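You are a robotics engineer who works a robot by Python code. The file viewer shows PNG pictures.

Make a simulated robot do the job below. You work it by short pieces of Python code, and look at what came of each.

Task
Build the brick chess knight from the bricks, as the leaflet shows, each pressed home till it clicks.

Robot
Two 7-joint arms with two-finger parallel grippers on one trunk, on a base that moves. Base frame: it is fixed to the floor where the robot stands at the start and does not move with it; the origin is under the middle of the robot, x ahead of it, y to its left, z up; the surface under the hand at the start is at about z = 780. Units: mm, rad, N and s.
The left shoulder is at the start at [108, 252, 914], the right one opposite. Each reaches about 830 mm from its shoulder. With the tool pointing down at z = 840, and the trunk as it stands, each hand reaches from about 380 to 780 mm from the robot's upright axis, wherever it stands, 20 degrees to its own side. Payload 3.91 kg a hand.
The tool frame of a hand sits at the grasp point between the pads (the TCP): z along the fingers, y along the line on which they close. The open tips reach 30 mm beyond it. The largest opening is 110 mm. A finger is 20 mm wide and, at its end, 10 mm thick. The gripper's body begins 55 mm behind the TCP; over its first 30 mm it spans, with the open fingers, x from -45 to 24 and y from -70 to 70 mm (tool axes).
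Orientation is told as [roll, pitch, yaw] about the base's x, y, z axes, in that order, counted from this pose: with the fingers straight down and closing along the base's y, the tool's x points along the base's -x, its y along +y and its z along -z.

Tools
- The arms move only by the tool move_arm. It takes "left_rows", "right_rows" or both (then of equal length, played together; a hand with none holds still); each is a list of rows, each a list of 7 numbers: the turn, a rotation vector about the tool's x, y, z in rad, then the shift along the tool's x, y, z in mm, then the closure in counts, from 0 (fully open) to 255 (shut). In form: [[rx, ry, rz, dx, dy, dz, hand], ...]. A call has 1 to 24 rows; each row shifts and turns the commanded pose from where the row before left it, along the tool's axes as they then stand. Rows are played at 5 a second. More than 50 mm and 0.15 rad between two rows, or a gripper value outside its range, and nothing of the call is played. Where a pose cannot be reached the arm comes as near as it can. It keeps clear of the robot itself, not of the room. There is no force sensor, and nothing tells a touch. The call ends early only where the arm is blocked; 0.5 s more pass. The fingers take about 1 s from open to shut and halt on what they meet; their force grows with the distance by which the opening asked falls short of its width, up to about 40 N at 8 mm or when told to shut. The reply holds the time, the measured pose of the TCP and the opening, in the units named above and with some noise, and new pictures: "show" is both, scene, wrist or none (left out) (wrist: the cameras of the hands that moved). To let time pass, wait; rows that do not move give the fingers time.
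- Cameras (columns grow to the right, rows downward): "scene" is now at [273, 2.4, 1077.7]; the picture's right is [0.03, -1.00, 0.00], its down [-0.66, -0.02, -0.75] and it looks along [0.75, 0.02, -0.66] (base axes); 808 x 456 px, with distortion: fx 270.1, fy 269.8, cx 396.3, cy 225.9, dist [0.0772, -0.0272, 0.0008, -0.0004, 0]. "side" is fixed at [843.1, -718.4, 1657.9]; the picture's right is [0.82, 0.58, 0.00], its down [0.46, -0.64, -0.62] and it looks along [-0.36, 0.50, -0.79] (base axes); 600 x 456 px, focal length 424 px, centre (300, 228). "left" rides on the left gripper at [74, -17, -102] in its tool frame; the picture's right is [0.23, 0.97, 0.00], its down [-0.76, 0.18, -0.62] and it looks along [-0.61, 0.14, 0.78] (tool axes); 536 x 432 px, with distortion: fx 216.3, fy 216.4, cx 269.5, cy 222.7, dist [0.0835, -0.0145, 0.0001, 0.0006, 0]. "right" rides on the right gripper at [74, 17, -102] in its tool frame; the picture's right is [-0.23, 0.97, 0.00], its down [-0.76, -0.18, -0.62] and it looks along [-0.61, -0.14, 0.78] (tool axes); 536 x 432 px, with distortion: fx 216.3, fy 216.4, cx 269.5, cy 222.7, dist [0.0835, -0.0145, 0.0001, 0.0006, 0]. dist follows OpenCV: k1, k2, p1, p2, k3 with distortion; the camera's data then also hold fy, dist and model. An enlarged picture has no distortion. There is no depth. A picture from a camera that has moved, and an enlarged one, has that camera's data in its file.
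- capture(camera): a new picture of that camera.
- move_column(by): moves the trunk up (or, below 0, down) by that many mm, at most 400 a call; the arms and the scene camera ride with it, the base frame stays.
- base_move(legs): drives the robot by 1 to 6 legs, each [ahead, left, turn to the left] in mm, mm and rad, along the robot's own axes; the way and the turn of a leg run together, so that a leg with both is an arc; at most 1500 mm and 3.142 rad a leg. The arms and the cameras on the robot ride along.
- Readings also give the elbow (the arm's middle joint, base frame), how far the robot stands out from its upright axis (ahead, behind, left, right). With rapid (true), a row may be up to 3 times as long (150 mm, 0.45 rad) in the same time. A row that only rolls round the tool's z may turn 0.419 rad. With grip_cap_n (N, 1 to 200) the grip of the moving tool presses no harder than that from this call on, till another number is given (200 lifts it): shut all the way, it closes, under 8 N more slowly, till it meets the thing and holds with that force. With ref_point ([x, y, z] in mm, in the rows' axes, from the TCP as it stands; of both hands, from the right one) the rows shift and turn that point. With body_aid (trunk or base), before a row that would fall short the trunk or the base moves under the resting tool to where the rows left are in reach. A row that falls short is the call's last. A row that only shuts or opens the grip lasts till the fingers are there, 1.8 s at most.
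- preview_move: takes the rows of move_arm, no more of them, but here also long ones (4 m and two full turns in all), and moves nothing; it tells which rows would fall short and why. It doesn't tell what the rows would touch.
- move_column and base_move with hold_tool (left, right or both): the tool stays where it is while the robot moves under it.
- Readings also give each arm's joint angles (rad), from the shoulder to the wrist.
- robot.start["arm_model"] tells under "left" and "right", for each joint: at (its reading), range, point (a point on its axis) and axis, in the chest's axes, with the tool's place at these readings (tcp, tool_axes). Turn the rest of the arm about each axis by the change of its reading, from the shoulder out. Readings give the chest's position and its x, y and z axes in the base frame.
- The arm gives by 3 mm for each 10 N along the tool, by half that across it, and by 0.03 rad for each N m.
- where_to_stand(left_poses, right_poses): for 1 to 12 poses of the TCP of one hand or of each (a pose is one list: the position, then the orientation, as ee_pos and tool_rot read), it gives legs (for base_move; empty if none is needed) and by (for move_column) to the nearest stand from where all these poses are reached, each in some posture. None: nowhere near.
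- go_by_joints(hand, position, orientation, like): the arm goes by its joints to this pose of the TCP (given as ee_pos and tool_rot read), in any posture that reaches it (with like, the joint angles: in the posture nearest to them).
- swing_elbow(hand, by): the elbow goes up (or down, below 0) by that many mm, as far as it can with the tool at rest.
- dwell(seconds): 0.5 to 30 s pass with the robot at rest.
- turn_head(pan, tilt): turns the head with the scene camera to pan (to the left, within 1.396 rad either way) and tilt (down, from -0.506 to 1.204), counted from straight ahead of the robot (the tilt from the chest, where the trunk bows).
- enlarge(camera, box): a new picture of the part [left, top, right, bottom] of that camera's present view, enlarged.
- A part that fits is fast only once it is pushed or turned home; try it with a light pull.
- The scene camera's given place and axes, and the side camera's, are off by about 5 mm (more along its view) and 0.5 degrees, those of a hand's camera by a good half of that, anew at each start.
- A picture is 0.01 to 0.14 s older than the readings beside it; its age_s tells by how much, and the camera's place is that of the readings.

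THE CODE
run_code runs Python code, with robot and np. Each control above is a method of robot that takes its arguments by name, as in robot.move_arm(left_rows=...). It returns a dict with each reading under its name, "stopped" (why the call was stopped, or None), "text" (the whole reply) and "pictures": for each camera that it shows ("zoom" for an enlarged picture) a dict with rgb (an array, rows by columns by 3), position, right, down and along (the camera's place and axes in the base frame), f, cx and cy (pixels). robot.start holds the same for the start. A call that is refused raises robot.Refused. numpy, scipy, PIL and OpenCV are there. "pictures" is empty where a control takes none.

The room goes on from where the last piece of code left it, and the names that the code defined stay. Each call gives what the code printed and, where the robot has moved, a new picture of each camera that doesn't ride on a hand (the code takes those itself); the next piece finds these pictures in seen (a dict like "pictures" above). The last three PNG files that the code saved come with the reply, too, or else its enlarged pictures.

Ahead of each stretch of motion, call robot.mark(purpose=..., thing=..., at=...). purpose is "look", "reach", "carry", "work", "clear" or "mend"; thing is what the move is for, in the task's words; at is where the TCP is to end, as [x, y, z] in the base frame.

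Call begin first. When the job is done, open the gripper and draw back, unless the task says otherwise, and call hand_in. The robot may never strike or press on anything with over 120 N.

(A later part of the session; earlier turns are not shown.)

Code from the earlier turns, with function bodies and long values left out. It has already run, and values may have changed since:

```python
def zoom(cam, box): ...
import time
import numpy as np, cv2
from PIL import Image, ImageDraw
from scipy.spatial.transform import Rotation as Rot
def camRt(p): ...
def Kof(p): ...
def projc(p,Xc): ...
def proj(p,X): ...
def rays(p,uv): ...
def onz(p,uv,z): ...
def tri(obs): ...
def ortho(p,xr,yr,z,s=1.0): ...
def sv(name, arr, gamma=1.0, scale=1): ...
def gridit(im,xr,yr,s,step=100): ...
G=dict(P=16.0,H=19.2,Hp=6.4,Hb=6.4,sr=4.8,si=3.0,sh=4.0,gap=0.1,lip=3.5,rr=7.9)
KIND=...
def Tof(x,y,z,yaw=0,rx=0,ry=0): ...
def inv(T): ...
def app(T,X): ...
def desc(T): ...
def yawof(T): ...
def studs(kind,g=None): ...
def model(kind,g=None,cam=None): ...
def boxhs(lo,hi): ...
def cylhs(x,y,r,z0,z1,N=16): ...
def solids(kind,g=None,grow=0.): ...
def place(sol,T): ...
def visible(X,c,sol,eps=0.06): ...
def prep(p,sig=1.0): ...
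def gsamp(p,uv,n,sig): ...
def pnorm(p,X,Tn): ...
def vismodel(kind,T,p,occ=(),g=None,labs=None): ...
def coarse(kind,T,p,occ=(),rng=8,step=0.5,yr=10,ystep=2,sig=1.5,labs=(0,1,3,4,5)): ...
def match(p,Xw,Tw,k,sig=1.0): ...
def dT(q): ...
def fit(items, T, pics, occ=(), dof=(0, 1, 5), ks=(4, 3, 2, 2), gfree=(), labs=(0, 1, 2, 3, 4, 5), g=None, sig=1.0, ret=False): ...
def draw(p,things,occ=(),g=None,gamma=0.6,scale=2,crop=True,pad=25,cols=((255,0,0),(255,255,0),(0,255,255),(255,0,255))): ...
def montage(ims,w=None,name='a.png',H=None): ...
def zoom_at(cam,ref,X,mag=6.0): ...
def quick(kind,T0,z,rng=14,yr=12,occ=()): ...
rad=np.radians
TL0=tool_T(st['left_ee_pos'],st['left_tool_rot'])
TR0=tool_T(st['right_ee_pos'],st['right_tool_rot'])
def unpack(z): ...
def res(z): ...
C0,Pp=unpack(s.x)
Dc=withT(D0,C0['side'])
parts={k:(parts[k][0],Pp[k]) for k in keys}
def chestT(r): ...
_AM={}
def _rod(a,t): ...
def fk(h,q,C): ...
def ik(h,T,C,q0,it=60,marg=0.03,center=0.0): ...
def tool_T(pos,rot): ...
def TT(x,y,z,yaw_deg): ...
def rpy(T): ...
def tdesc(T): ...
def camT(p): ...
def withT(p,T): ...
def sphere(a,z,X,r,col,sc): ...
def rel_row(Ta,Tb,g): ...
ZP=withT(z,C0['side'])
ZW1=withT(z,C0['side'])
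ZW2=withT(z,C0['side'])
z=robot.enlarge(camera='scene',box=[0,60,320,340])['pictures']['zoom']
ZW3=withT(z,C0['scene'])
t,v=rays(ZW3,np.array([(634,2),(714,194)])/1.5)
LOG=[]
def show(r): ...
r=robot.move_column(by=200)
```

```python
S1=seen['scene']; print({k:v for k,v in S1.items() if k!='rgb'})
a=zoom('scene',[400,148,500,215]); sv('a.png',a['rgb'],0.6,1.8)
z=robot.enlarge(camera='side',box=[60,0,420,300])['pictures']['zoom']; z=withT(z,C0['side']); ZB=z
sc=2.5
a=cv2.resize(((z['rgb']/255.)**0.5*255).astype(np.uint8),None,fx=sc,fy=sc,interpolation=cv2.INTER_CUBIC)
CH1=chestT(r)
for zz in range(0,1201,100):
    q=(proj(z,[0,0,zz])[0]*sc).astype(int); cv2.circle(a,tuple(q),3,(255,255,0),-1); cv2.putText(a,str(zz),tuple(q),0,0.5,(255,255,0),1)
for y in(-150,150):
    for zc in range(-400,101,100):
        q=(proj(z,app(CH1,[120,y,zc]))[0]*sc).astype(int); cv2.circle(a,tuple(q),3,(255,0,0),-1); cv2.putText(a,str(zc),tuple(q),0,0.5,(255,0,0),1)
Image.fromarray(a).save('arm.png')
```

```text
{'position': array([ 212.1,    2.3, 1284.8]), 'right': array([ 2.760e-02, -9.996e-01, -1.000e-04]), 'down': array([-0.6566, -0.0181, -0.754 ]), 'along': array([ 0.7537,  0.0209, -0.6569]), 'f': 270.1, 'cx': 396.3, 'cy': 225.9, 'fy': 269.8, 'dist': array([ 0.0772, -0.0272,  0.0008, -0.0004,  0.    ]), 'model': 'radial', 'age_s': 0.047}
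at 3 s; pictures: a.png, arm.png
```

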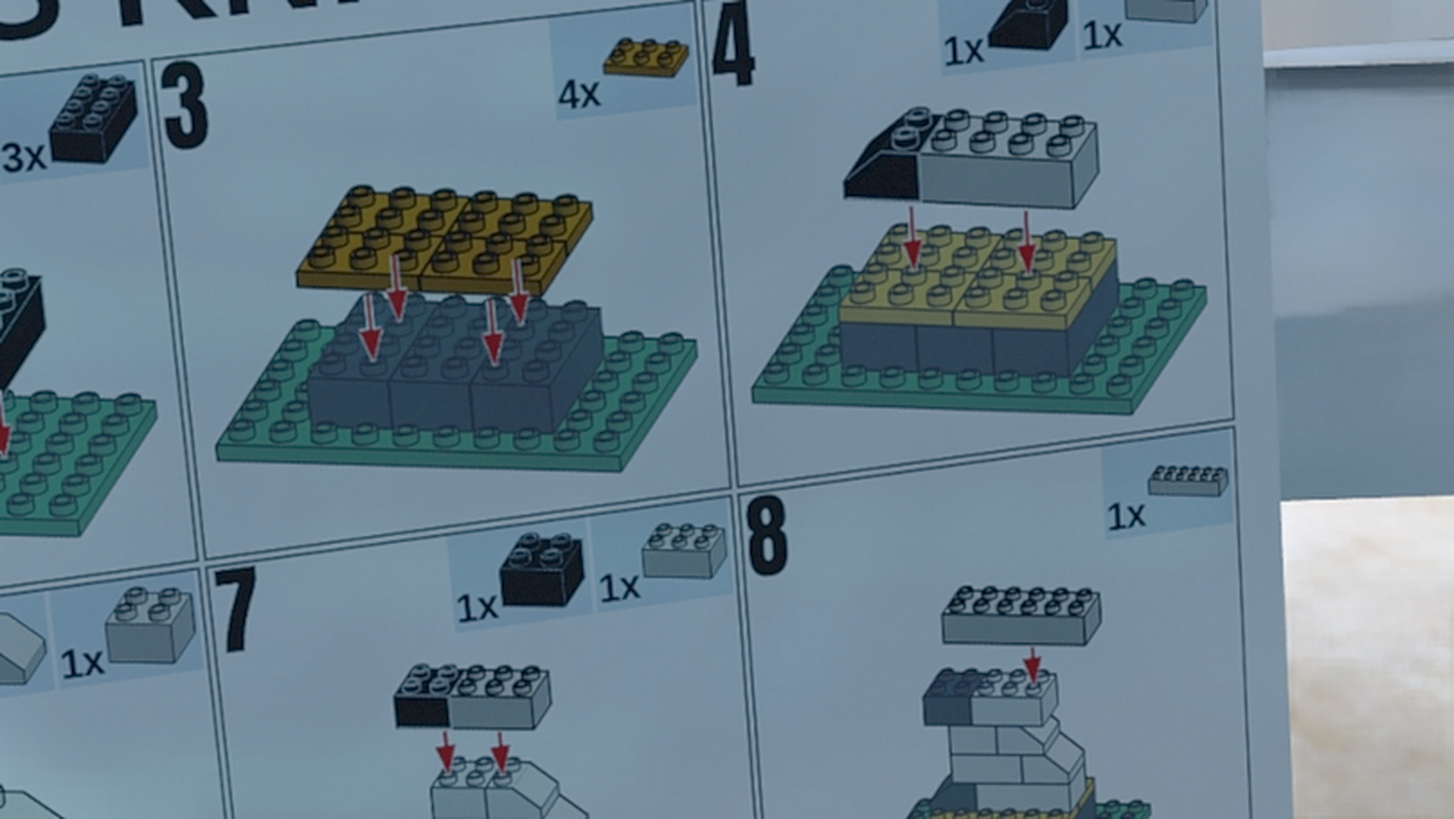

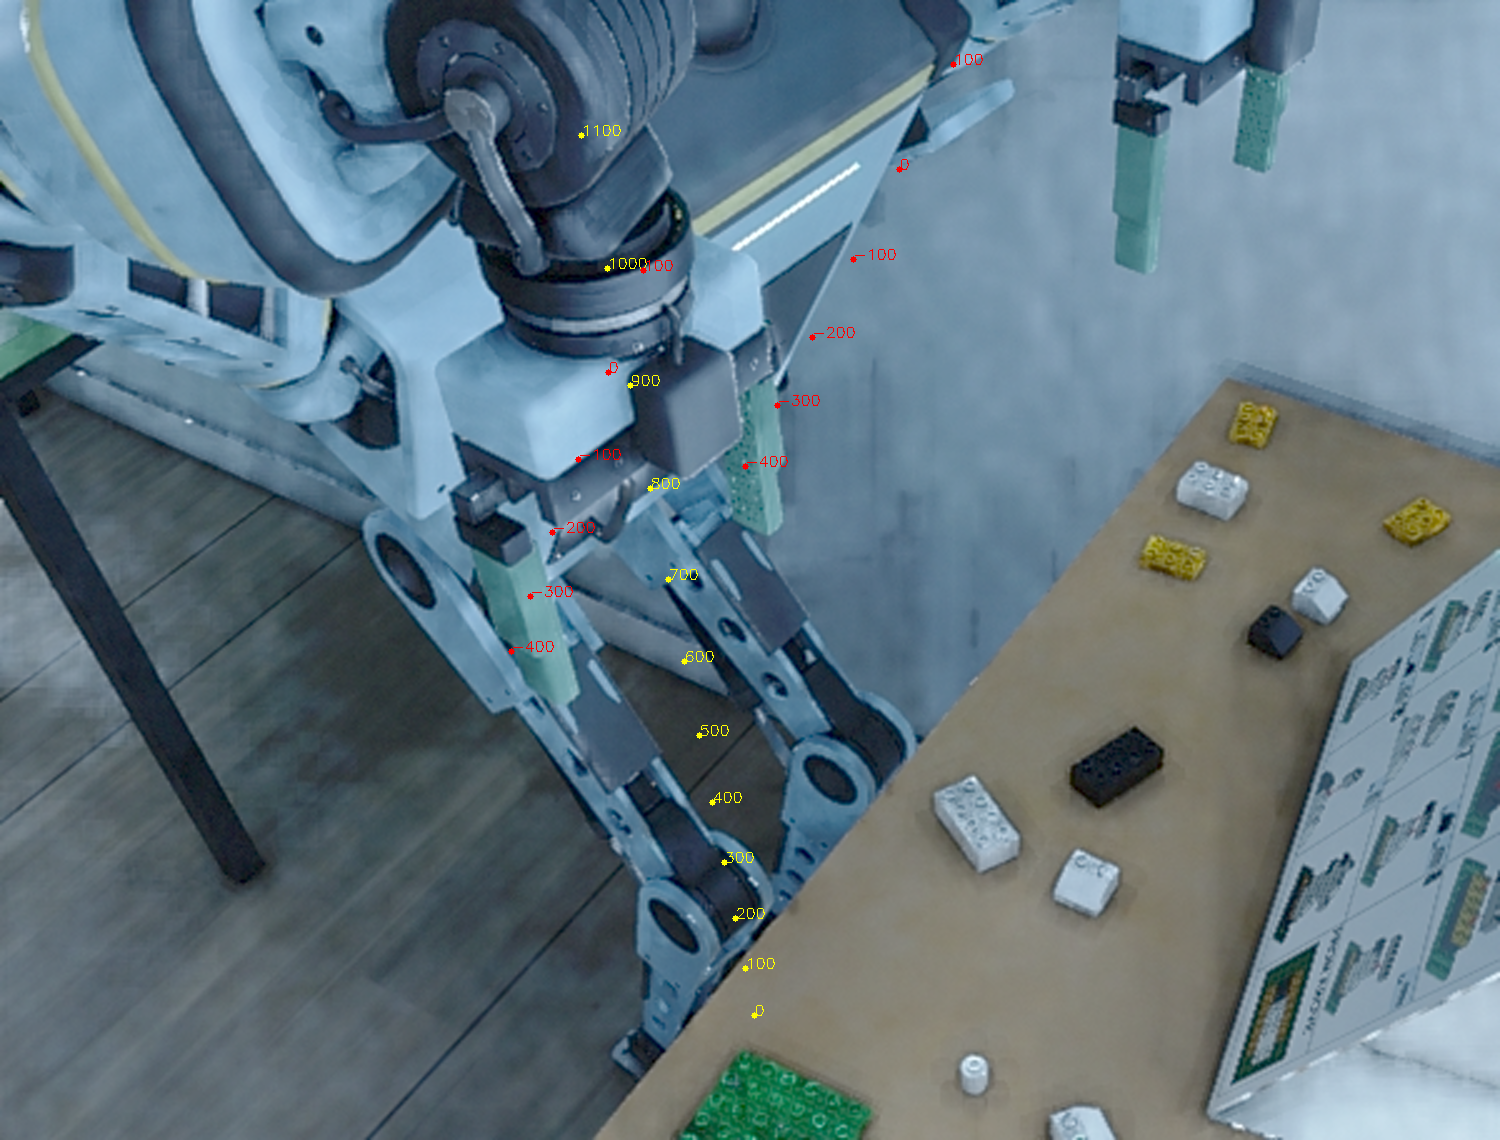

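```python
lib3 = r'''
ZT=777.0
LBL=np.array([563.1,173.5,781.0]); LBR=np.array([671.0,-232.7,782.0]); LTL=np.array([707.7,211.9,1042.2])
_e1=(LBR-LBL)/np.linalg.norm(LBR-LBL); _e2=LTL-LBL; _L2=np.linalg.norm(_e2); _e2=_e2/_L2; _e3=np.cross(_e1,_e2); _L1=np.linalg.norm(LBR-LBL)
_ln=np.array([0.9665,0.2567,0.])
def dbox(P,o,Ax,lo,hi):
    Q=(P-o)@np.array(Ax).T; d=np.maximum(np.array(lo)-Q,Q-np.array(hi))
    return np.linalg.norm(np.maximum(d,0),axis=1)+np.minimum(d.max(1),0)
def d_leaf(P):
    a=dbox(P,LBL,[_e1,_e2,_e3],[0,0,-5],[_L1,_L2,0])
    Q=(P-LBL); n=Q@_ln; s=Q@_e1
    b=dbox(P,LBL,[_e1,_ln,[0,0,1]],[80,0,-4],[340,182,250]); b=np.maximum(b,Q@_e3)
    return np.minimum(a,b)
def d_wall(P): return np.minimum((462+0.085*(P[:,0]-330))-P[:,1], 1050-0.085*(P[:,1]-400)-P[:,0])
def d_self(P,C):
    a=dbox(P,C[:3,3],C[:3,:3].T,[-130,-175,-380],[115,175,90])
    hc=app(C,[65,0,215])[0]; 
    b=dbox(P,hc,np.array([C[:3,1],np.cross([0,0,1],C[:3,1]),[0,0,1]]),[-140,-60,-50],[140,60,50])
    return np.minimum(a,b)
GRIP=np.array([[0,0,-75,25],[0,45,-72,25],[0,-45,-72,25],[-25,0,-80,24],[0,30,-100,30],[0,-30,-100,30],[0,0,-135,46],[50,0,-110,20],[76,0,-104,26]],float)
def arm_spheres(h,q,C):
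    F,P,A=fk(h,q,C); W=P[5]; ax=A[4]*np.sign(A[4]@(W-P[3]))
    S=[np.r_[W,54]]+[np.r_[W-ax*d,r] for d,r in((65,60),(85,62),(110,62),(140,58),(170,52),(230,46))]+[np.r_[P[3],58]]
    S+=[np.r_[P[1]+(P[3]-P[1])*t,58] for t in(0.35,0.65)]
    Gp=np.c_[app(F,GRIP[:,:3]),GRIP[:,3]]
    return np.vstack([S,Gp]),F,P
def clear(h,q,C):
    S,F,P=arm_spheres(h,q,C); X=S[:,:3]; r=S[:,3]
    k=np.ones(len(S),bool); k[8:10]=False
    return dict(leaf=(d_leaf(X)-r).min(),wall=(d_wall(X)-r).min(),table=np.where(X[:,0]>300,X[:,2]-r-ZT,999)[:10].min(),self=(d_self(X[k],C)-r[k]).min())
def jmarg(h,q):
    rg=_AM[h][4]; return np.minimum(q-rg[:,0],rg[:,1]-q)
def baseT(x,y,th): return Tof(x,y,0,th)
_rs=np.random.RandomState(1)
def iks(h,T,C,N=14,normal=True):
    out=[]; sg=1 if h=='left' else -1
    for i in range(N):
        q0=np.array([_rs.uniform(1.0,2.7),_rs.uniform(-0.2,1.2),-sg*_rs.uniform(-0.3,2.4),_rs.uniform(0.5,1.8),-sg*_rs.uniform(-0.5,1.6),sg*_rs.uniform(0.6,1.8),_rs.uniform(-2.5,2.5)])
        q,e=ik(h,T,C,q0,it=40)
        if e<0.5 and (not normal or q[1]<1.57): out.append(q)
    return out
def best_ik(h,T,C,N=14):
    b=(-1e9,None,None)
    for q in iks(h,T,C,N):
        c=clear(h,q,C); s=min(min(c.values())/100,jmarg(h,q).min(),0.5)
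        if s>b[0]: b=(s,q,c)
    return b
'''
open('lib3.py','w').write(lib3); exec(lib3)
CHB=inv(baseT(*r['robot x, y, heading']))@CH1
print(app(CH1,[65,0,215]))
t=time.time()
def pk(k,dyaw=0): T=parts[k][1]; return TT(T[0,3],T[1,3],812,np.degrees(yawof(T))+dyaw)
tests=dict(left=dict(pl_lo=TT(465,-436,815,-82),pl_lo8=TT(465,-436,830,8),pl_hi=TT(465,-436,985,-82),Y3=pk('Y3'),Y2=pk('Y2',-90),Y1=pk('Y1',-90),W23a=pk('W23a'),K1=pk('K1',-90),W24=pk('W24')),
           right=dict(pl_lo=TT(465,-436,815,-82),pl_hi=TT(465,-436,1010,-82),K3=pk('K3',-90),W23b=pk('W23b'),WS2=pk('WS2'),R1=pk('R1'),W22a=pk('W22a')))
for b in[(150,-300,0),(200,-250,0),(170,-250,-0.15),(130,-230,-0.2)]:
    C=baseT(*b)@CHB; print(b)
    for h in tests:
        print('  ',h,' '.join('%s:%.2f'%(k,max(-9,best_ik(h,T,C,10)[0])) for k,T in tests[h].items()))
print(time.time()-t)
```

```text
[[2.13636934e+02 4.84702006e-01 1.27335993e+03]]
(150, -300, 0)
   left pl_lo:0.24 pl_lo8:0.23 pl_hi:0.08 Y3:0.21 Y2:-9.00 Y1:0.04 W23a:0.16 K1:0.07 W24:-9.00
   right pl_lo:0.05 pl_hi:-0.08 K3:0.26 W23b:0.19 WS2:0.22 R1:0.16 W22a:0.21
(200, -250, 0)
   left pl_lo:0.05 pl_lo8:0.05 pl_hi:-0.02 Y3:0.21 Y2:0.28 Y1:-9.00 W23a:-9.00 K1:-9.00 W24:-9.00
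   right pl_lo:-9.00 pl_hi:-9.00 K3:0.18 W23b:0.18 WS2:0.35 R1:0.22 W22a:0.06
(170, -250, -0.15)
   left pl_lo:0.23 pl_lo8:0.22 pl_hi:0.11 Y3:0.21 Y2:0.16 Y1:-9.00 W23a:0.07 K1:-9.00 W24:-9.00
   right pl_lo:0.11 pl_hi:-0.04 K3:0.25 W23b:0.19 WS2:0.31 R1:0.17 W22a:0.04
(130, -230, -0.2)
   left pl_lo:0.25 pl_lo8:0.26 pl_hi:0.25 Y3:0.21 Y2:0.09 Y1:-9.00 W23a:-9.00 K1:-9.00 W24:-9.00
   right pl_lo:0.15 pl_hi:0.16 K3:-9.00 W23b:-9.00 WS2:0.13 R1:0.19 W22a:0.10
18.820828676223755
at 3 s; pictures: none, as the robot has not moved
```

```python
lib4 = r'''
def _ang(a,u,v):
    u=u-a*(u@a); v=v-a*(v@a); return np.arctan2(a@np.cross(u,v),u@v)
def _dav(Rm,a1,a2,a3):
    c=a1@Rm@a3; k=(a1@a2)*(a2@a3); A=a1@a3-k; B=a1@np.cross(a2,a3); r=np.hypot(A,B); out=[]
    for s in(1,-1):
        t2=np.arctan2(B,A)+s*np.arccos(np.clip((c-k)/r,-1,1)); R2=_rod(a2,t2)
        out.append((_ang(a1,R2@a3,Rm@a3),t2,-_ang(a3,R2.T@a1,Rm.T@a1)))
    return out
def _wrap(q,rg):
    m=rg.mean(1); return (q-m+np.pi)%(2*np.pi)-np.pi+m
def allik(h,T,C,N=48,marg=0.0):
    at,pt,ax,T0,rg=_AM[h]; Tc=inv(C)@T; S=pt[1]; W0=pt[5]; W=app(Tc@inv(T0),W0)[0]; d=np.linalg.norm(W-S)
    q4=np.linspace(rg[3,0],rg[3,1],200)
    key='_el'+h
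    if key not in _AM: _AM[key]=np.array([np.linalg.norm(_rod(ax[3],t-at[3])@(W0-pt[3])+pt[3]-S) for t in q4])
    D=_AM[key]; i0=D.argmax()
    if d>D.max() or d<D[-1]: return []
    t4=np.interp(-d,-D[i0:],q4[i0:]); R4=_rod(ax[3],t4-at[3]); w=R4@(W0-pt[3])+pt[3]-S; w/=np.linalg.norm(w); n=(W-S)/d
    k=np.cross(w,n); R0=_rod(k/np.linalg.norm(k),np.arctan2(np.linalg.norm(k),w@n)); out=[]
    for ph in np.arange(N)*2*np.pi/N:
        R3=_rod(n,ph)@R0; sh=[_wrap(np.array(s)+at[:3],rg[:3]) for s in _dav(R3,*ax[:3])]
        sh=[s for s in sh if (s>rg[:3,0]+marg).all() and (s<rg[:3,1]-marg).all()]
        if not sh: continue
        Rw=(R3@R4).T@Tc[:3,:3]@T0[:3,:3].T
        for wv in _dav(Rw,*ax[4:]):
            wv=_wrap(np.array(wv)+at[4:],rg[4:])
            if (wv>rg[4:,0]+marg).all() and (wv<rg[4:,1]-marg).all():
                for s in sh: out.append(np.r_[s,t4,wv])
    return out
def best_ik(h,T,C,N=48,filt=None):
    b=(-9,None,None)
    for q in allik(h,T,C,N):
        if filt and not filt(q): continue
        c=clear(h,q,C); s=min(min(c.values())/100,jmarg(h,q).min(),0.6)
        if s>b[0]: b=(s,q,c)
    return b
'''
open('lib4.py','w').write(lib4); exec(lib4)
np.set_printoptions(precision=2,suppress=True,linewidth=170)
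C=baseT(150,-300,0)@CHB
T=tests['left']['W24']
for q in allik('left',T,C,24):
    F,P,A=fk('left',q,C); print(q,np.round(P[3]),round(np.linalg.norm(F[:3,3]-T[:3,3]),1),{k:int(v) for k,v in clear('left',q,C).items()})
t=time.time()
for b in[(150,-300,0),(120,-300,0),(100,-300,0),(130,-260,-0.1),(150,-350,0.1),(130,-330,0.0)]:
    C=baseT(*b)@CHB; print(b)
    for h in tests:
        print('  ',h,' '.join('%s:%.2f'%(k,best_ik(h,T,C,36,lambda q:q[1]<1.5)[0]) for k,T in tests[h].items()))
print(time.time()-t)
```

```text
(150, -300, 0)
   left pl_lo:0.24 pl_lo8:0.23 pl_hi:0.08 Y3:0.21 Y2:0.58 Y1:0.21 W23a:0.45 K1:0.07 W24:-9.00
   right pl_lo:0.11 pl_hi:-0.08 K3:0.60 W23b:0.19 WS2:0.58 R1:0.60 W22a:0.49
(120, -300, 0)
   left pl_lo:0.25 pl_lo8:0.25 pl_hi:0.25 Y3:0.21 Y2:0.58 Y1:0.27 W23a:0.50 K1:0.16 W24:0.04
   right pl_lo:0.20 pl_hi:0.19 K3:0.52 W23b:-9.00 WS2:0.56 R1:0.60 W22a:0.60
(100, -300, 0)
   left pl_lo:0.25 pl_lo8:0.25 pl_hi:0.25 Y3:0.21 Y2:0.58 Y1:0.31 W23a:0.54 K1:0.23 W24:0.10
   right pl_lo:0.27 pl_hi:0.26 K3:0.27 W23b:-9.00 WS2:0.54 R1:0.60 W22a:0.60
(130, -260, -0.1)
   left pl_lo:0.23 pl_lo8:0.23 pl_hi:0.23 Y3:0.21 Y2:0.58 Y1:0.11 W23a:0.34 K1:0.05 W24:-9.00
   right pl_lo:0.22 pl_hi:0.20 K3:0.42 W23b:-9.00 WS2:0.54 R1:0.60 W22a:0.60
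(150, -350, 0.1)
   left pl_lo:0.29 pl_lo8:0.28 pl_hi:0.03 Y3:0.21 Y2:0.58 Y1:0.38 W23a:0.60 K1:0.17 W24:-9.00
   right pl_lo:0.11 pl_hi:-0.17 K3:0.60 W23b:0.19 WS2:0.57 R1:0.59 W22a:0.42
(130, -330, 0.0)
   left pl_lo:0.33 pl_lo8:0.33 pl_hi:0.23 Y3:0.21 Y2:0.58 Y1:0.33 W23a:0.58 K1:0.14 W24:-9.00
   right pl_lo:0.22 pl_hi:0.10 K3:0.49 W23b:-9.00 WS2:0.50 R1:0.54 W22a:0.58
5.521777868270874
at 3 s; pictures: none, as the robot has not moved
```

```python
C=baseT(130,-310,0)@CHB
def opts(h,T,C,sgn,N=36):
    f=lambda q:q[1]<1.5 and q[5]*sgn>0
    s,q,c=best_ik(h,T,C,N,f)
    return 'none' if q is None else '%.2f %s el %s %s'%(s,q,np.round(fk(h,q,C)[1][3]),{k:int(v) for k,v in c.items() if v<60})
for h,sg in(('left',1),('right',-1)):
    print(h)
    for z in(815,900,1000):
        for ps in(98,8,-82): print('  plate',z,ps,opts(h,TT(465,-436,z,ps),C,sg))
    for k,dys in dict(K1=(-90,90),K2=(-90,90),K3=(-90,90),W24=(0,180),WS1=(180,),WS2=(180,0),KS2=(0,180),W22a=(0,90),Y3=(0,),Y1=(-90,90),Y2=(-90,90),W23a=(0,180),KS1=(0,),WS3=(180,)).items():
        for dy in dys:
            o=opts(h,pk(k,dy),C,sg)
            if o!='none': print('  ',k,round(np.degrees(yawof(parts[k][1]))+dy),o)
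```

```text
left
  plate 815 98 0.28 [ 1.69 -0.13 -1.56  1.68 -1.95  1.67  0.36] el [ 504. -130.  985.] {}
  plate 815 8 0.28 [ 1.69 -0.13 -1.56  1.68 -1.95  1.67 -1.21] el [ 504. -130.  985.] {}
  plate 815 -82 0.26 [ 1.82 -0.13 -1.66  1.68 -1.83  1.54 -2.74] el [ 516. -132. 1021.] {}
  plate 900 98 0.26 [ 1.95 -0.14 -1.52  1.73 -1.69  1.66  0.43] el [ 524. -134. 1067.] {}
  plate 900 8 0.26 [ 1.95 -0.14 -1.52  1.73 -1.69  1.66 -1.14] el [ 524. -134. 1067.] {}
  plate 900 -82 0.26 [ 1.95 -0.14 -1.52  1.73 -1.69  1.66 -2.71] el [ 524. -134. 1067.] {}
  plate 1000 98 0.14 [ 2.1  -0.16 -1.34  1.7  -1.52  1.8   0.44] el [ 525. -141. 1120.] {'self': 14}
  plate 1000 8 0.14 [ 2.1  -0.16 -1.34  1.7  -1.52  1.8  -1.13] el [ 525. -141. 1120.] {'self': 14}
  plate 1000 -82 0.14 [ 2.1  -0.16 -1.34  1.7  -1.52  1.8  -2.7 ] el [ 525. -141. 1120.] {'self': 14}
   K1 -15 0.13 [ 2.42  1.09 -2.38  2.38 -1.84  1.11 -2.12] el [ 370.  226. 1145.] {}
   K1 165 0.13 [ 2.42  1.09 -2.38  2.38 -1.84  1.11  1.02] el [ 370.  226. 1145.] {}
   K2 -7 0.38 [ 2.15  0.   -2.06  1.16 -1.29  1.16 -2.19] el [ 534.  -84. 1117.] {'leaf': 38}
   K2 173 0.38 [ 2.15  0.   -2.06  1.16 -1.29  1.16  0.95] el [ 534.  -84. 1117.] {'leaf': 38}
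   WS1 95 0.29 [ 2.27  0.72 -2.16  2.22 -1.75  1.12  0.02] el [ 466.  142. 1140.] {}
   WS2 237 0.48 [ 2.19  0.18 -2.03  1.59 -1.46  1.13  2.36] el [ 533.  -25. 1130.] {'leaf': 48}
   WS2 57 0.60 [ 2.07  0.23 -1.88  1.59 -1.58  1.26 -0.77] el [ 532.  -12. 1097.] {}
   KS2 -113 0.28 [ 1.85 -0.12 -1.61  1.29 -1.79  1.5   2.59] el [ 519. -128. 1031.] {}
   KS2 67 0.28 [ 1.85 -0.12 -1.61  1.29 -1.79  1.5  -0.55] el [ 519. -128. 1031.] {}
   Y3 108 0.21 [-0.21  0.93  0.99  1.62 -2.03  1.74 -1.75] el [ 96. 223. 963.] {'wall': 21}
   Y1 -79 0.27 [-0.66  1.09  0.94  2.24 -1.88  1.48  2.02] el [  85.  246. 1039.] {}
   Y1 101 0.27 [-0.66  1.09  0.94  2.24 -1.88  1.48 -1.13] el [  85.  246. 1039.] {}
   Y2 -15 0.58 [1.96 0.25 1.77 1.35 1.65 1.38 1.27] el [ 513.   52. 1064.] {'wall': 57}
   Y2 165 0.58 [ 1.96  0.25  1.77  1.35  1.65  1.38 -1.88] el [ 513.   52. 1064.] {'wall': 57}
   W23a 2 0.51 [2.32 0.28 2.03 2.   1.57 1.   0.94] el [ 507.   60. 1169.] {}
   W23a 182 0.51 [ 2.32  0.28  2.03  2.    1.57  1.   -2.2 ] el [ 507.   60. 1169.] {}
   KS1 -2 0.29 [ 2.44 -0.09  2.27  2.04  1.49  0.83  1.32] el [ 520.  -66. 1208.] {}
   WS3 180 0.28 [ 0.08  1.43  0.22  1.87 -1.76  1.41  0.27] el [ 210.  271. 1058.] {'leaf': 28}
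right
  plate 815 98 0.19 [ 2.48  0.37 -2.37  2.33  1.41 -0.86  0.16] el [ 504. -663. 1210.] {}
  plate 815 8 0.19 [ 2.48  0.37 -2.37  2.32  1.41 -0.86  1.73] el [ 504. -663. 1210.] {}
  plate 815 -82 0.06 [ 1.28  0.58 -1.13  2.32  1.03 -1.95  2.92] el [ 415. -724.  907.] {}
  plate 900 98 0.13 [ 2.75  0.41 -2.31  2.38  1.75 -0.86 -0.03] el [ 461. -674. 1286.] {'self': 51}
  plate 900 8 0.13 [ 2.75  0.41 -2.31  2.38  1.75 -0.86  1.54] el [ 461. -674. 1286.] {'self': 51}
  plate 900 -82 0.01 [ 2.96  0.17 -2.53  2.38  1.97 -0.54  2.96] el [ 431. -603. 1347.] {'self': 18}
  plate 1000 98 0.14 [ 2.14  0.64 -1.32  2.35  1.81 -1.74  0.02] el [ 485. -738. 1132.] {'self': 14}
  plate 1000 8 0.14 [ 2.14  0.64 -1.32  2.35  1.81 -1.74  1.59] el [ 485. -738. 1132.] {'self': 14}
  plate 1000 -82 0.07 [ 2.89  0.55 -2.09  2.35  2.07 -1.12  2.93] el [ 418. -716. 1312.] {'self': 10}
   K2 -7 0.38 [ 2.12  0.09 -1.98  1.23  1.75 -1.2   1.23] el [ 536. -566. 1108.] {'leaf': 38}
   K2 173 0.38 [ 2.12  0.09 -1.98  1.23  1.75 -1.2  -1.91] el [ 536. -566. 1108.] {'leaf': 38}
   K3 -35 0.55 [ 1.91  0.14 -1.59  0.78  1.48 -1.42  1.25] el [ 530. -581. 1050.] {}
   K3 145 0.55 [ 1.91  0.14 -1.59  0.78  1.48 -1.42 -1.89] el [ 530. -581. 1050.] {}
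   W24 -25 0.09 [ 1.59 -0.32 -1.54  1.55  1.1  -1.74  2.27] el [ 473. -431.  965.] {}
   W24 155 0.09 [ 1.59 -0.32 -1.54  1.56  1.1  -1.74 -0.87] el [ 473. -431.  965.] {}
   WS1 95 0.10 [ 1.8  -0.3  -1.61  1.3   1.3  -1.54 -0.05] el [ 498. -437. 1019.] {}
   WS2 237 0.24 [ 2.11  0.11 -1.93  1.5   1.62 -1.22 -2.76] el [ 536. -570. 1106.] {'leaf': 48}
   WS2 57 0.54 [ 1.88  0.15 -1.63  1.5   1.38 -1.47  0.36] el [ 528. -584. 1040.] {}
   KS2 -113 0.06 [ 2.23  0.46 -2.09  1.87  1.58 -1.1  -2.95] el [ 510. -689. 1140.] {}
   KS2 67 0.60 [ 2.09  0.52 -1.91  1.87  1.48 -1.25  0.19] el [ 505. -704. 1102.] {}
   W22a 23 0.57 [ 2.04  0.77 -1.85  1.95  1.43 -1.3   0.8 ] el [ 461. -773. 1089.] {}
   W22a 113 0.57 [ 2.04  0.77 -1.85  1.95  1.43 -1.3  -0.77] el [ 461. -773. 1089.] {}
at 3 s; pictures: none, as the robot has not moved
```

```python
r=robot.base_move(legs=[[122,-307,0]]); LOG.append(r); print(r['text'])
for h in('left','right'):
    F,P,A=fk(h,r[h+'_joint angles'],chestT(r)); print(h,tdesc(F))
```

```text
t: 6.6
left_ee_pos: [597.1, -314.1, 1238.9]
left_tool_rot: [0.0, 0.001, -0.001]
left_gripper_width: 109.6
left_joint angles: [2.623, 0.037, -1.342, 1.079, -1.168, 2.016, -1.941]
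left_elbow: [473.9, -70.7, 1287.4]
right_ee_pos: [577.2, -702.3, 1246.6]
right_tool_rot: [0.0, -0.001, -0.003]
right_gripper_width: 110.0
right_joint angles: [0.19, 2.386, 0.627, 1.398, 2.318, -1.819, 0.318]
right_elbow: [291.2, -772.4, 1342.1]
trunk travel left (down, up): [-372.0, 142.0]
robot x, y, heading: [120.4, -302.3, -0.006]
stands out: [525.0, 300.0, 313.0, 546.0]
chest position: [172.7, -305.2, 1118.3]
chest axes: [[0.8729, -0.0026, -0.4879], [0.0031, 1.0, 0.0003], [0.4879, -0.0018, 0.8729]]
head pan, tilt: [0.028, 0.717]
left [ 597.15 -314.96 1239.7 ] rpy [-0.   -0.04 -0.05]
right [ 576.78 -703.31 1246.99] rpy [ 0.01  0.08 -0.2 ]
at 7 s; pictures: scene, side
```

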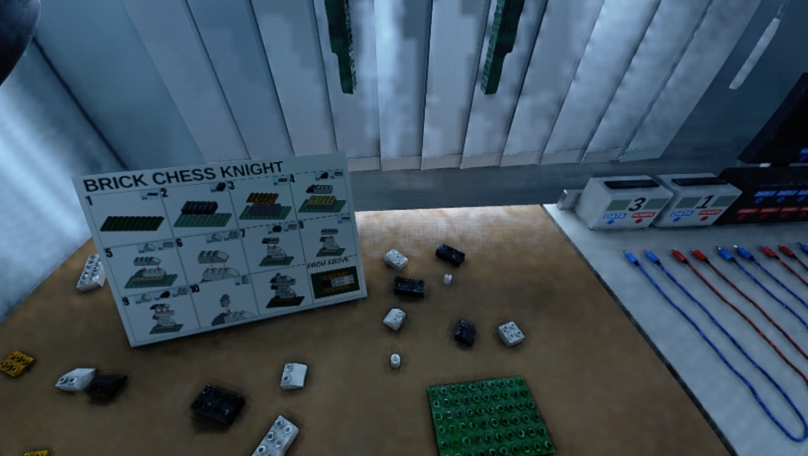

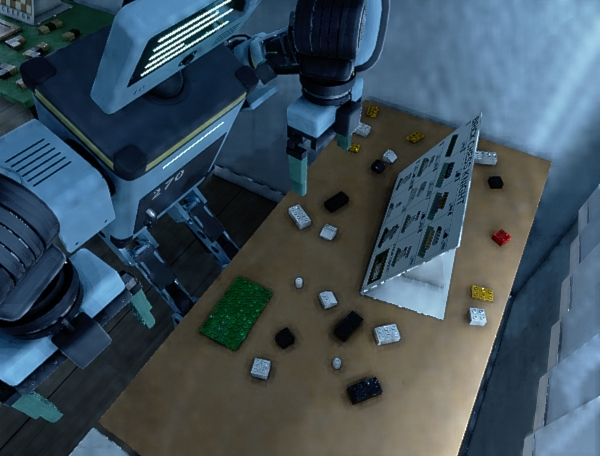

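```python
lib5 = r'''
from scipy.spatial.transform import Slerp
STATE={}; CMD={}; GRIPC={'left':0,'right':0}
def cnt(w): return int(round(np.clip(255*(1-w/110.),0,255)))
def avgT(Ts,w=None):
    T=np.eye(4); T[:3,:3]=Rot.from_matrix([t[:3,:3] for t in Ts]).mean(w).as_matrix(); T[:3,3]=np.average([t[:3,3] for t in Ts],0,w); return T
def upd(r):
    LOG.append({k:v for k,v in r.items() if k!='pictures'})
    STATE['r']=LOG[-1]; STATE['C']=chestT(r)
    for h in('left','right'):
        q=np.array(r[h+'_joint angles']); STATE[h+'q']=q; STATE[h+'w']=r[h+'_gripper_width']
        STATE[h]=avgT([tool_T(r[h+'_ee_pos'],r[h+'_tool_rot']),fk(h,q,STATE['C'])[0]],[0.6,0.4])
def sync(*hs):
    for h in hs or('left','right'): CMD[h]=STATE[h].copy()
def brief(h):
    q=STATE[h+'q']; d=inv(CMD[h])@STATE[h]
    print('%s t=%.1f stop=%s %s w=%.1f | vs cmd %s %s | q %s el %s | clr %s'%(h,STATE['r']['t'],STATE['r']['stopped'],tdesc(STATE[h]),STATE[h+'w'],np.round(d[:3,3],1),np.round(np.degrees(Rot.from_matrix(d[:3,:3]).as_rotvec()),2),q,np.round(STATE['r'][h+'_elbow']),{k:int(v) for k,v in clear(h,q,STATE['C']).items() if v<80}))
def spline(T0,wps,rad=40.):
    # wps: list of poses; returns dense positions and rotations with rounded corners
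    P=[T0[:3,3]]+[w[:3,3] for w in wps]; pts=[P[0]]; par=[0.]
    def line(a,b,ta,tb):
        for s in np.linspace(0,1,30)[1:]: pts.append(a+(b-a)*s); par.append(ta+(tb-ta)*s)
    cur=P[0]; tc=0.
    for i in range(1,len(P)-1):
        a=P[i-1]-P[i]; b=P[i+1]-P[i]; la=np.linalg.norm(a)+1e-9; lb=np.linalg.norm(b)+1e-9
        ra=min(rad,la*0.5); rb=min(rad,lb*0.5); p0=P[i]+a/la*ra; p1=P[i]+b/lb*rb; t0=i-ra/la; t1=i+rb/lb
        line(cur,p0,tc,t0)
        for s in np.linspace(0,1,20)[1:]:
            pts.append((1-s)**2*p0+2*s*(1-s)*P[i]+s*s*p1); par.append((1-s)**2*t0+2*s*(1-s)*i+s*s*t1)
        cur=p1; tc=t1
    line(cur,P[-1],tc,len(P)-1)
    par=np.clip(par,0,len(P)-1)
    return np.array(pts),np.array(par),Slerp(np.arange(len(P)),Rot.from_matrix([T0[:3,:3]]+[w[:3,:3] for w in wps]))
def path(T0,wps,v=44.,w=0.135,rad=50.,n=None,ease=(0.35,0.7)):
    pts,par,sl=spline(T0,wps,rad); Rs=sl(par)
    ds=np.maximum(np.linalg.norm(np.diff(pts,axis=0),axis=1)/v,(Rs[:-1].inv()*Rs[1:]).magnitude()/w)+1e-9
    s=np.r_[0,np.cumsum(ds)]; L=s[-1]
    def prof(N):
        a=np.ones(N)
        for i,e in enumerate(ease):
            if i<N: a[i]=min(a[i],e); a[N-1-i]=min(a[N-1-i],e)
        return a
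    N=1
    while prof(N).sum()<L: N+=1
    if n: N=max(N,n)
    a=prof(N); u=np.cumsum(a)/a.sum()*L; out=[]; tp=[]
    for x in u:
        T=np.eye(4); T[:3,3]=[np.interp(x,s,pts[:,k]) for k in range(3)]; t=np.interp(x,s,par); T[:3,:3]=sl(t).as_matrix(); out.append(T); tp.append(t)
    return out,np.array(tp)
def mk(h,wps,g=None,gat=0.,T0=None,**kw):
    # list of (pose, grip); the grip goes to g from waypoint parameter gat on
    Ts,tp=path(CMD[h] if T0 is None else T0,wps,**kw); g0=kw.get('g0',GRIPC[h])
    return [(T,g0 if (g is None or t<gat) else g) for T,t in zip(Ts,tp)]
def rel_row(Ta,Tb,g):
    D=inv(Ta)@Tb; return [float(v) for v in Rot.from_matrix(D[:3,:3]).as_rotvec()]+[float(v) for v in D[:3,3]]+[int(g)]
def rows_of(h,seq):
    T=CMD[h]; o=[]
    for Tn,g in seq: o.append(rel_row(T,Tn,g)); T=Tn
    return o
def sim(h,seq,q=None,C=None,verbose=True):
    q=STATE[h+'q'].copy() if q is None else q; C=STATE['C'] if C is None else C; worst={}; em=0; jm=9; Q=[]
    for T,g in seq:
        q,e=ik(h,T,C,q,marg=0.01); em=max(em,e); jm=min(jm,jmarg(h,q).min()); Q.append(q)
        for k,v in clear(h,q,C).items(): worst[k]=min(worst.get(k,999),int(v))
    if verbose: print(' sim',h,'rows',len(seq),'err %.1f jm %.2f'%(em,jm),worst,'q',q,'el',np.round(fk(h,q,C)[1][3]))
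    return Q
def prev(**seqs):
    kw={}
    n=max(len(s) for s in seqs.values())
    for h,s in seqs.items():
        s=list(s)+[s[-1]]*(n-len(s))
        if n>24:
            idx=np.unique(np.round(np.linspace(0,n-1,24)).astype(int)); s=[s[i] for i in idx]
        kw[h+'_rows']=rows_of(h,s)
    t=robot.preview_move(**kw)['text']; print(' preview:',t); return t
def play(cap=None,**seqs):
    n=max(len(s) for s in seqs.values()); seqs={h:list(s)+[s[-1]]*(n-len(s)) for h,s in seqs.items()}
    k=int(np.ceil(n/24)); cuts=[int(round(i*n/k)) for i in range(k+1)]
    for a,b in zip(cuts[:-1],cuts[1:]):
        kw={h+'_rows':rows_of(h,s[a:b]) for h,s in seqs.items()}
        if cap is not None: kw['grip_cap_n']=cap
        r=robot.move_arm(**kw); upd(r)
        for h,s in seqs.items(): CMD[h]=s[b-1][0].copy(); GRIPC[h]=s[b-1][1]
        if r['stopped']:
            print('STOPPED',r['text']); break
    for h in seqs: brief(h)
    return r
def up(T,dz):
    T=T.copy(); T[2,3]+=dz; return T
def shift(T,d):
    T=T.copy(); T[:3,3]+=np.array(d,float); return T
def psi(T): return np.degrees(rpy(T)[2])
'''
open('lib5.py','w').write(lib5); exec(lib5)
upd(r); sync()
HE={'left':inv(TL0)@C0['left'],'right':inv(TR0)@C0['right']}
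def grasp_T(k,psi_deg,tip=7.5,off=(0,0)):
    T=parts[k][1]; p=app(T,[off[0],off[1],0])[0]; return TT(p[0],p[1],ZT+30+tip,psi_deg)
Tg=grasp_T('K1',-15.04)
seq=mk('left',[TT(510,-90,960,-12),up(Tg,40)],g=cnt(82),rad=90)
sim('left',seq); prev(left=seq)
```

```text
sim left rows 14 err 0.0 jm 0.01 {'leaf': 146, 'wall': 157, 'table': 213, 'self': 60} q [ 1.91  1.21 -1.63  2.39 -1.77  1.47 -2.21] el [ 336.  247. 1082.]
 preview: every row is in reach
at 7 s; pictures: scene, side
```

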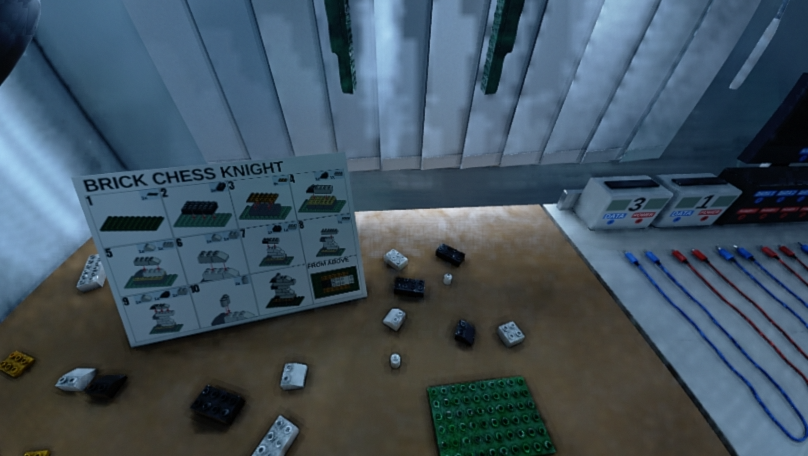

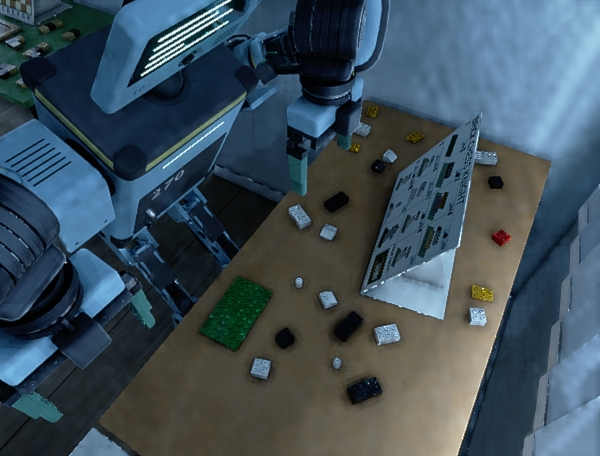

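```python
lib6 = r'''
def mosaic(cam,ref,X,mag=6.0,padpx=6):
    h,w=ref['rgb'].shape[:2]; uv=proj(ref,X); lo=np.clip(uv.min(0)-padpx,0,[w,h]); hi=np.clip(uv.max(0)+padpx,0,[w,h])
    bw,bh=w/mag,h/mag; nx=max(1,int(np.ceil((hi[0]-lo[0]-8)/(bw-8)))); ny=max(1,int(np.ceil((hi[1]-lo[1]-8)/(bh-8))))
    cs=lambda a,b,s,n,m: np.clip(np.linspace(a+s/2,b-s/2,n) if n>1 else [(a+b)/2],s/2,m-s/2)
    Z=[robot.enlarge(camera=cam,box=[float(x-bw/2),float(y-bh/2),float(x+bw/2),float(y+bh/2)])['pictures']['zoom'] for x in cs(lo[0],hi[0],bw,nx,w) for y in cs(lo[1],hi[1],bh,ny,h)]
    if len(Z)==1: return withT(Z[0],camT(ref))
    f=np.mean([z['f'] for z in Z])
    x0=min(-z['cx']/z['f'] for z in Z); x1=max((z['rgb'].shape[1]-z['cx'])/z['f'] for z in Z); y0=min(-z['cy']/z['f'] for z in Z); y1=max((z['rgb'].shape[0]-z['cy'])/z['f'] for z in Z)
    W,H=int((x1-x0)*f),int((y1-y0)*f); cx,cy=-x0*f,-y0*f; acc=np.zeros((H,W,3),np.float32); ws=np.zeros((H,W),np.float32)
    for z in Z:
        s=f/z['f']; M=np.array([[s,0,cx-s*z['cx']],[0,s,cy-s*z['cy']]]); hh,ww=z['rgb'].shape[:2]
        wt=np.minimum(np.minimum(np.arange(hh),np.arange(hh)[::-1])[:,None],np.minimum(np.arange(ww),np.arange(ww)[::-1])[None]).astype(np.float32)
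        wt=cv2.warpAffine(np.clip(wt/20,0,1)**2+1e-4,M,(W,H)); acc+=cv2.warpAffine(z['rgb'].astype(np.float32),M,(W,H),flags=cv2.INTER_CUBIC,borderMode=cv2.BORDER_REPLICATE)*wt[...,None]; ws+=wt
    rgb=np.clip(acc/np.maximum(ws,1e-6)[...,None],0,255).astype(np.uint8)
    return withT(dict(rgb=rgb,f=f,cx=cx,cy=cy),camT(ref))
def corners(kind,T,pad=2):
    n,m,hk=KIND[kind]; a=n*8+pad; b=m*8+pad
    return app(T,[[s*a,t*b,z] for s in(-1,1) for t in(-1,1) for z in(0,G[hk]+5)])
def hand_occ(Tt,w):
    S=[]
    for s in(-1,1):
        for (y0,y1,z0,z1) in((w/2-0.8,w/2+11.5,-60,31),(w/2,w/2+18,-60,8)):
            ys=sorted([s*y0,s*y1]); S.append(boxhs([-11,ys[0],z0],[11,ys[1],z1]))
    S.append(boxhs([-45,-75,-85],[26,75,-54]))
    return place(S,Tt)
def handpic(h,X,Tt=None,mag=6.0):
    Tt=STATE[h] if Tt is None else Tt
    raw=robot.capture(camera=h)['pictures'][h]; ref=withT(raw,Tt@HE[h]); p=mosaic(h,ref,X,mag); p['raw']=raw; p['Tt']=Tt.copy(); p['w']=STATE[h+'w']
    return p
def locate(kind,T0,p,occ=(),rng=4,yr=3,dof=(0,1,2,5),zs=(0,)):
    best=(-1,None)
    for dz in zs:
        T,s=coarse(kind,up(T0,dz),p,occ,rng=rng,step=0.5,yr=yr if kind!='round' else 0,ystep=1,sig=2.5)
        if s>best[0]: best=(s,T)
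    T=best[1]
    if kind=='round': dof=[d for d in dof if d!=5]
    T,info=fit(kind,T,p,occ,dof=dof,ks=(7,5,3,2.5,2),sig=1.3); info['s']=round(float(best[0]),3); info.pop('g')
    return T,info
def look_pick(h,k,name='look.png',**kw):
    kind,T0=parts[k]; p=handpic(h,corners(kind,T0,6)); occ=hand_occ(p['Tt'],p['w'])
    T,info=locate(kind,T0,p,occ,zs=(-2,0,2),**kw); print(k,desc(T),info,'| moved',np.round(T[:3,3]-T0[:3,3],1))
    Image.fromarray(draw(p,[(kind,T)],occ,scale=1,pad=150)).save(name)
    return T,p
'''
open('lib6.py','w').write(lib6); exec(lib6)
robot.mark(purpose='reach',thing='first black 2x4 brick',at=[474,-27,815])
r=play(left=seq)
Tk,p=look_pick('left','K1')
T6,info=fit('b24',Tk,p,hand_occ(p['Tt'],p['w']),dof=range(6),gfree=('H','sh','sr','si','gap'),sig=1.3); print(desc(T6),info)
print(np.round(inv(STATE['left'])@camT(p['raw']),3))
```

```text
left t=9.9 stop=None [474.5  -26.41 852.42] rpy [ -0.02  -0.01 -15.25] w=82.1 | vs cmd [-0.   0.4  2.1] [ 0.02 -0.01  0.21] | q [ 2.03  1.2  -1.77  2.39 -1.76  1.41 -2.2 ] el [ 340.  245. 1096.] | clr {}
K1 xyz [481.82 -24.86 775.23]  rx 0.00 ry 0.00 yaw 79.38 deg {'n': 4, 'N': 538, 'med': 0.64, 's': 0.025} | moved [ 7.4  1.9 -1.8]
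xyz [456.49 -24.22 798.09]  rx 32.41 ry -10.31 yaw 86.57 deg {'n': 3, 'N': 308, 'med': 0.01, 'g': {'H': np.float64(30.46), 'sh': np.float64(-0.37), 'sr': np.float64(3.24), 'si': np.float64(3.22), 'gap': np.float64(2.51)}}
[[   0.23   -0.76   -0.61   73.29]
 [   0.97    0.18    0.14  -17.83]
 [   0.     -0.62    0.78 -101.98]
 [   0.      0.      0.      1.  ]]
at 10 s; pictures: scene, side, look.png
```

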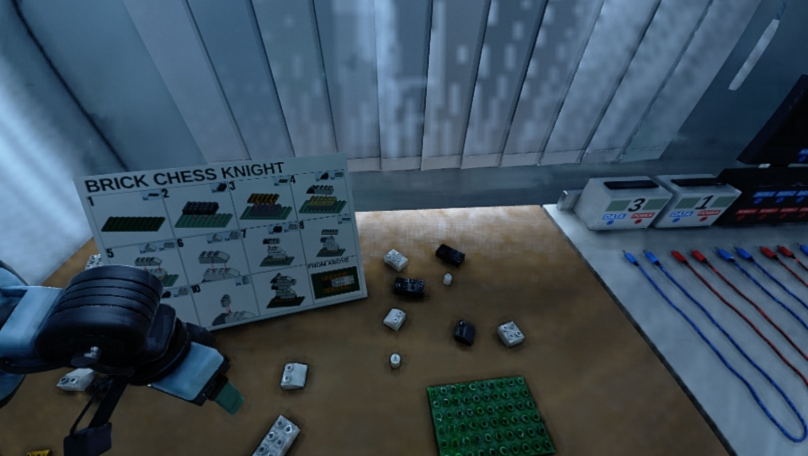

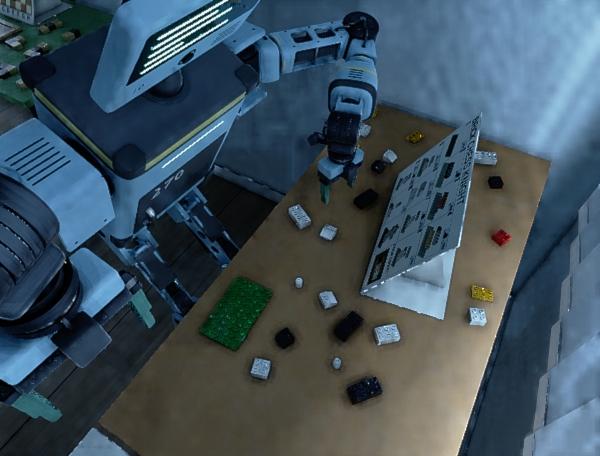

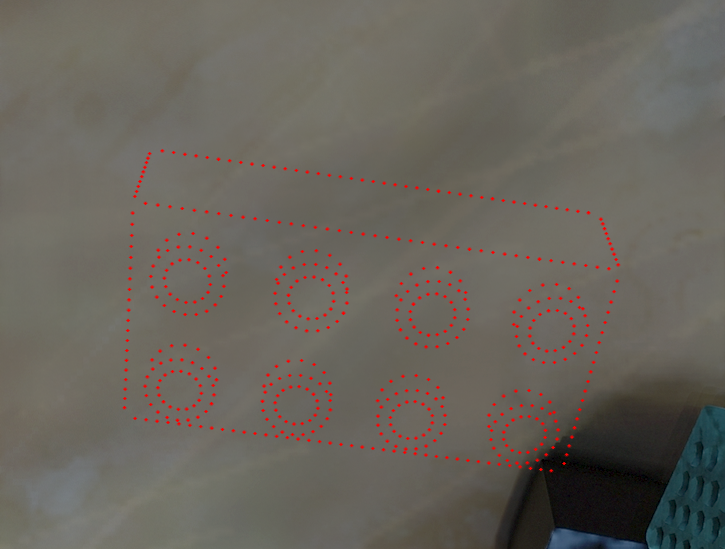

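```python
print(r['text'])
sv('a.png',p['raw']['rgb'],0.6,2)
z=robot.enlarge(camera='side',box=[280,130,412,230])['pictures']['zoom']; z=withT(z,C0['side'])
Image.fromarray(draw(z,[parts[k] for k in['K1','KS1','WS3','W24','WS1']],scale=2,crop=False)).save('b.png')
for T,g in seq: print(tdesc(T),g)
```

```text
t: 9.9
left_ee_pos: [474.2, -25.8, 852.5]
left_tool_rot: [0.0, 0.0, -0.266]
left_gripper_width: 82.1
left_joint angles: [2.033, 1.197, -1.775, 2.386, -1.763, 1.414, -2.199]
left_elbow: [339.8, 244.8, 1095.8]
right_ee_pos: [577.0, -702.1, 1246.8]
right_tool_rot: [0.0, -0.001, -0.003]
right_gripper_width: 110.0
right_joint angles: [0.188, 2.384, 0.627, 1.403, 2.316, -1.815, 0.319]
right_elbow: [290.5, -772.6, 1342.9]
left joints allow a turn about the tool's z of: [0.698, -5.236]
trunk travel left (down, up): [-372.0, 142.0]
robot x, y, heading: [120.5, -302.4, -0.006]
stands out: [504.0, 300.0, 617.0, 546.0]
chest position: [172.7, -305.1, 1118.2]
chest axes: [[0.874, -0.0027, -0.486], [0.0031, 1.0, 0.0], [0.486, -0.0015, 0.874]]
head pan, tilt: [0.028, 0.717]
[ 593.73 -305.7  1228.34] rpy [-0.    0.02 -0.52] 65
[ 586.94 -288.21 1206.59] rpy [-0.    0.01 -1.45] 65
[ 577.24 -263.23 1175.51] rpy [-0.    0.01 -2.78] 65
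[ 567.55 -238.25 1144.44] rpy [-0.    0.01 -4.11] 65
[ 557.85 -213.27 1113.36] rpy [-0.    0.01 -5.44] 65
[ 548.15 -188.3  1082.28] rpy [-0.    0.01 -6.77] 65
[ 538.46 -163.32 1051.21] rpy [-0.    0.01 -8.1 ] 65
[ 528.75 -138.36 1020.11] rpy [-0.    0.   -9.44] 65
[ 518.81 -113.99  988.63] rpy [ -0.     0.   -11.11] 65
[508.49 -90.61 956.53] rpy [  0.     0.   -12.34] 65
[497.7  -68.55 923.67] rpy [  0.     0.   -13.08] 65
[486.37 -48.03 889.99] rpy [  0.     0.   -14.02] 65
[478.38 -33.84 866.33] rpy [  0.    0.  -14.7] 65
[474.39 -26.74 854.5 ] rpy [  0.     0.   -15.04] 65
at 10 s; pictures: a.png, b.png
```

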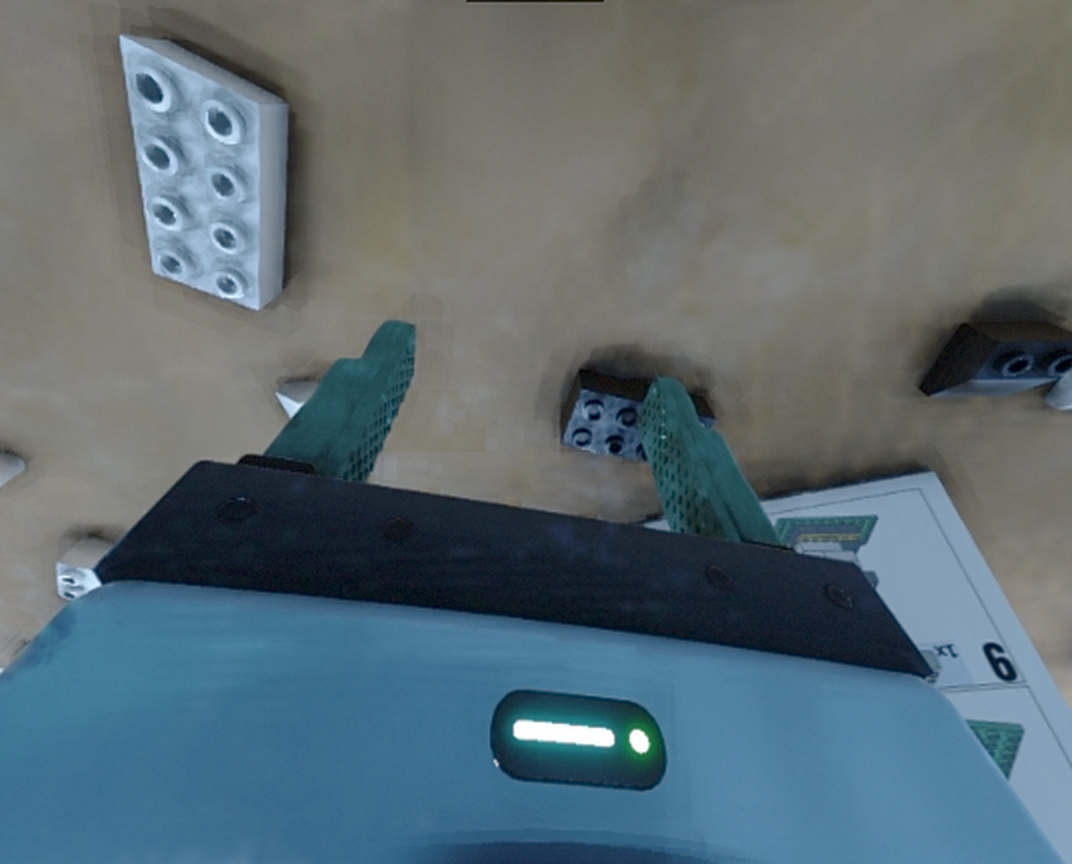

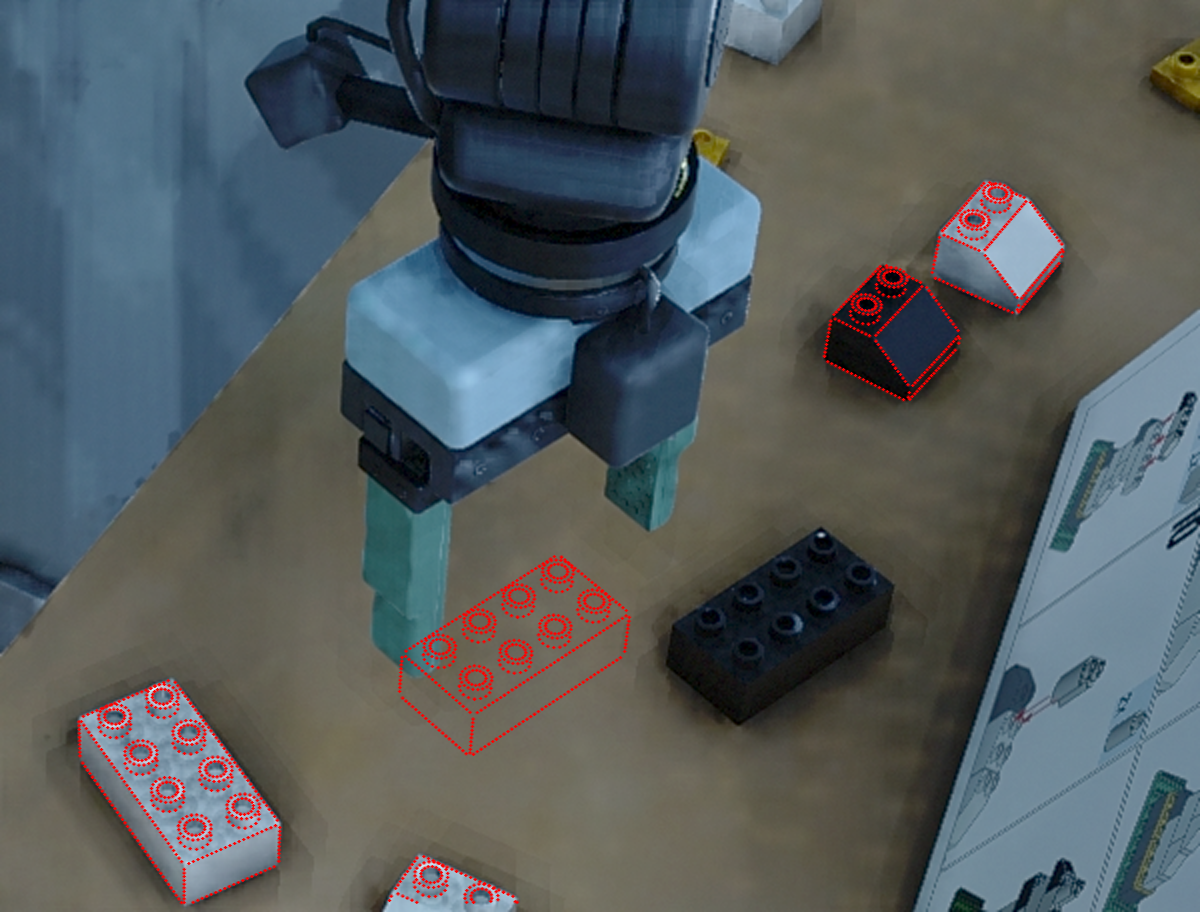

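```python
P0=onz(z,np.array([(785,598)])/2,ZT+19)[0]; print(P0)
Tn,info=quick('b24',Tof(P0[0],P0[1],ZT,rad(75)),z,rng=8,yr=9); print(desc(Tn),info)
parts['K1']=('b24',Tn)
Tk,p=look_pick('left','K1')
def sidepic(X,mag=6.0):
    raw=robot.capture(camera='side')['pictures']['side']; return mosaic('side',withT(raw,C0['side']),X,mag)
```

```text
[533.33  32.16 796.  ]
xyz [534.02  29.94 777.  ]  rx 0.00 ry 0.00 yaw 74.91 deg {'n': 474, 'N': 570, 'med': 0.29, 'g': {}, 's': 0.116}
K1 xyz [535.87  29.66 776.06]  rx 0.00 ry 0.00 yaw 75.10 deg {'n': 181, 'N': 237, 'med': 0.36, 's': 0.145} | moved [ 1.8 -0.3 -0.9]
at 10 s; pictures: look.png
```

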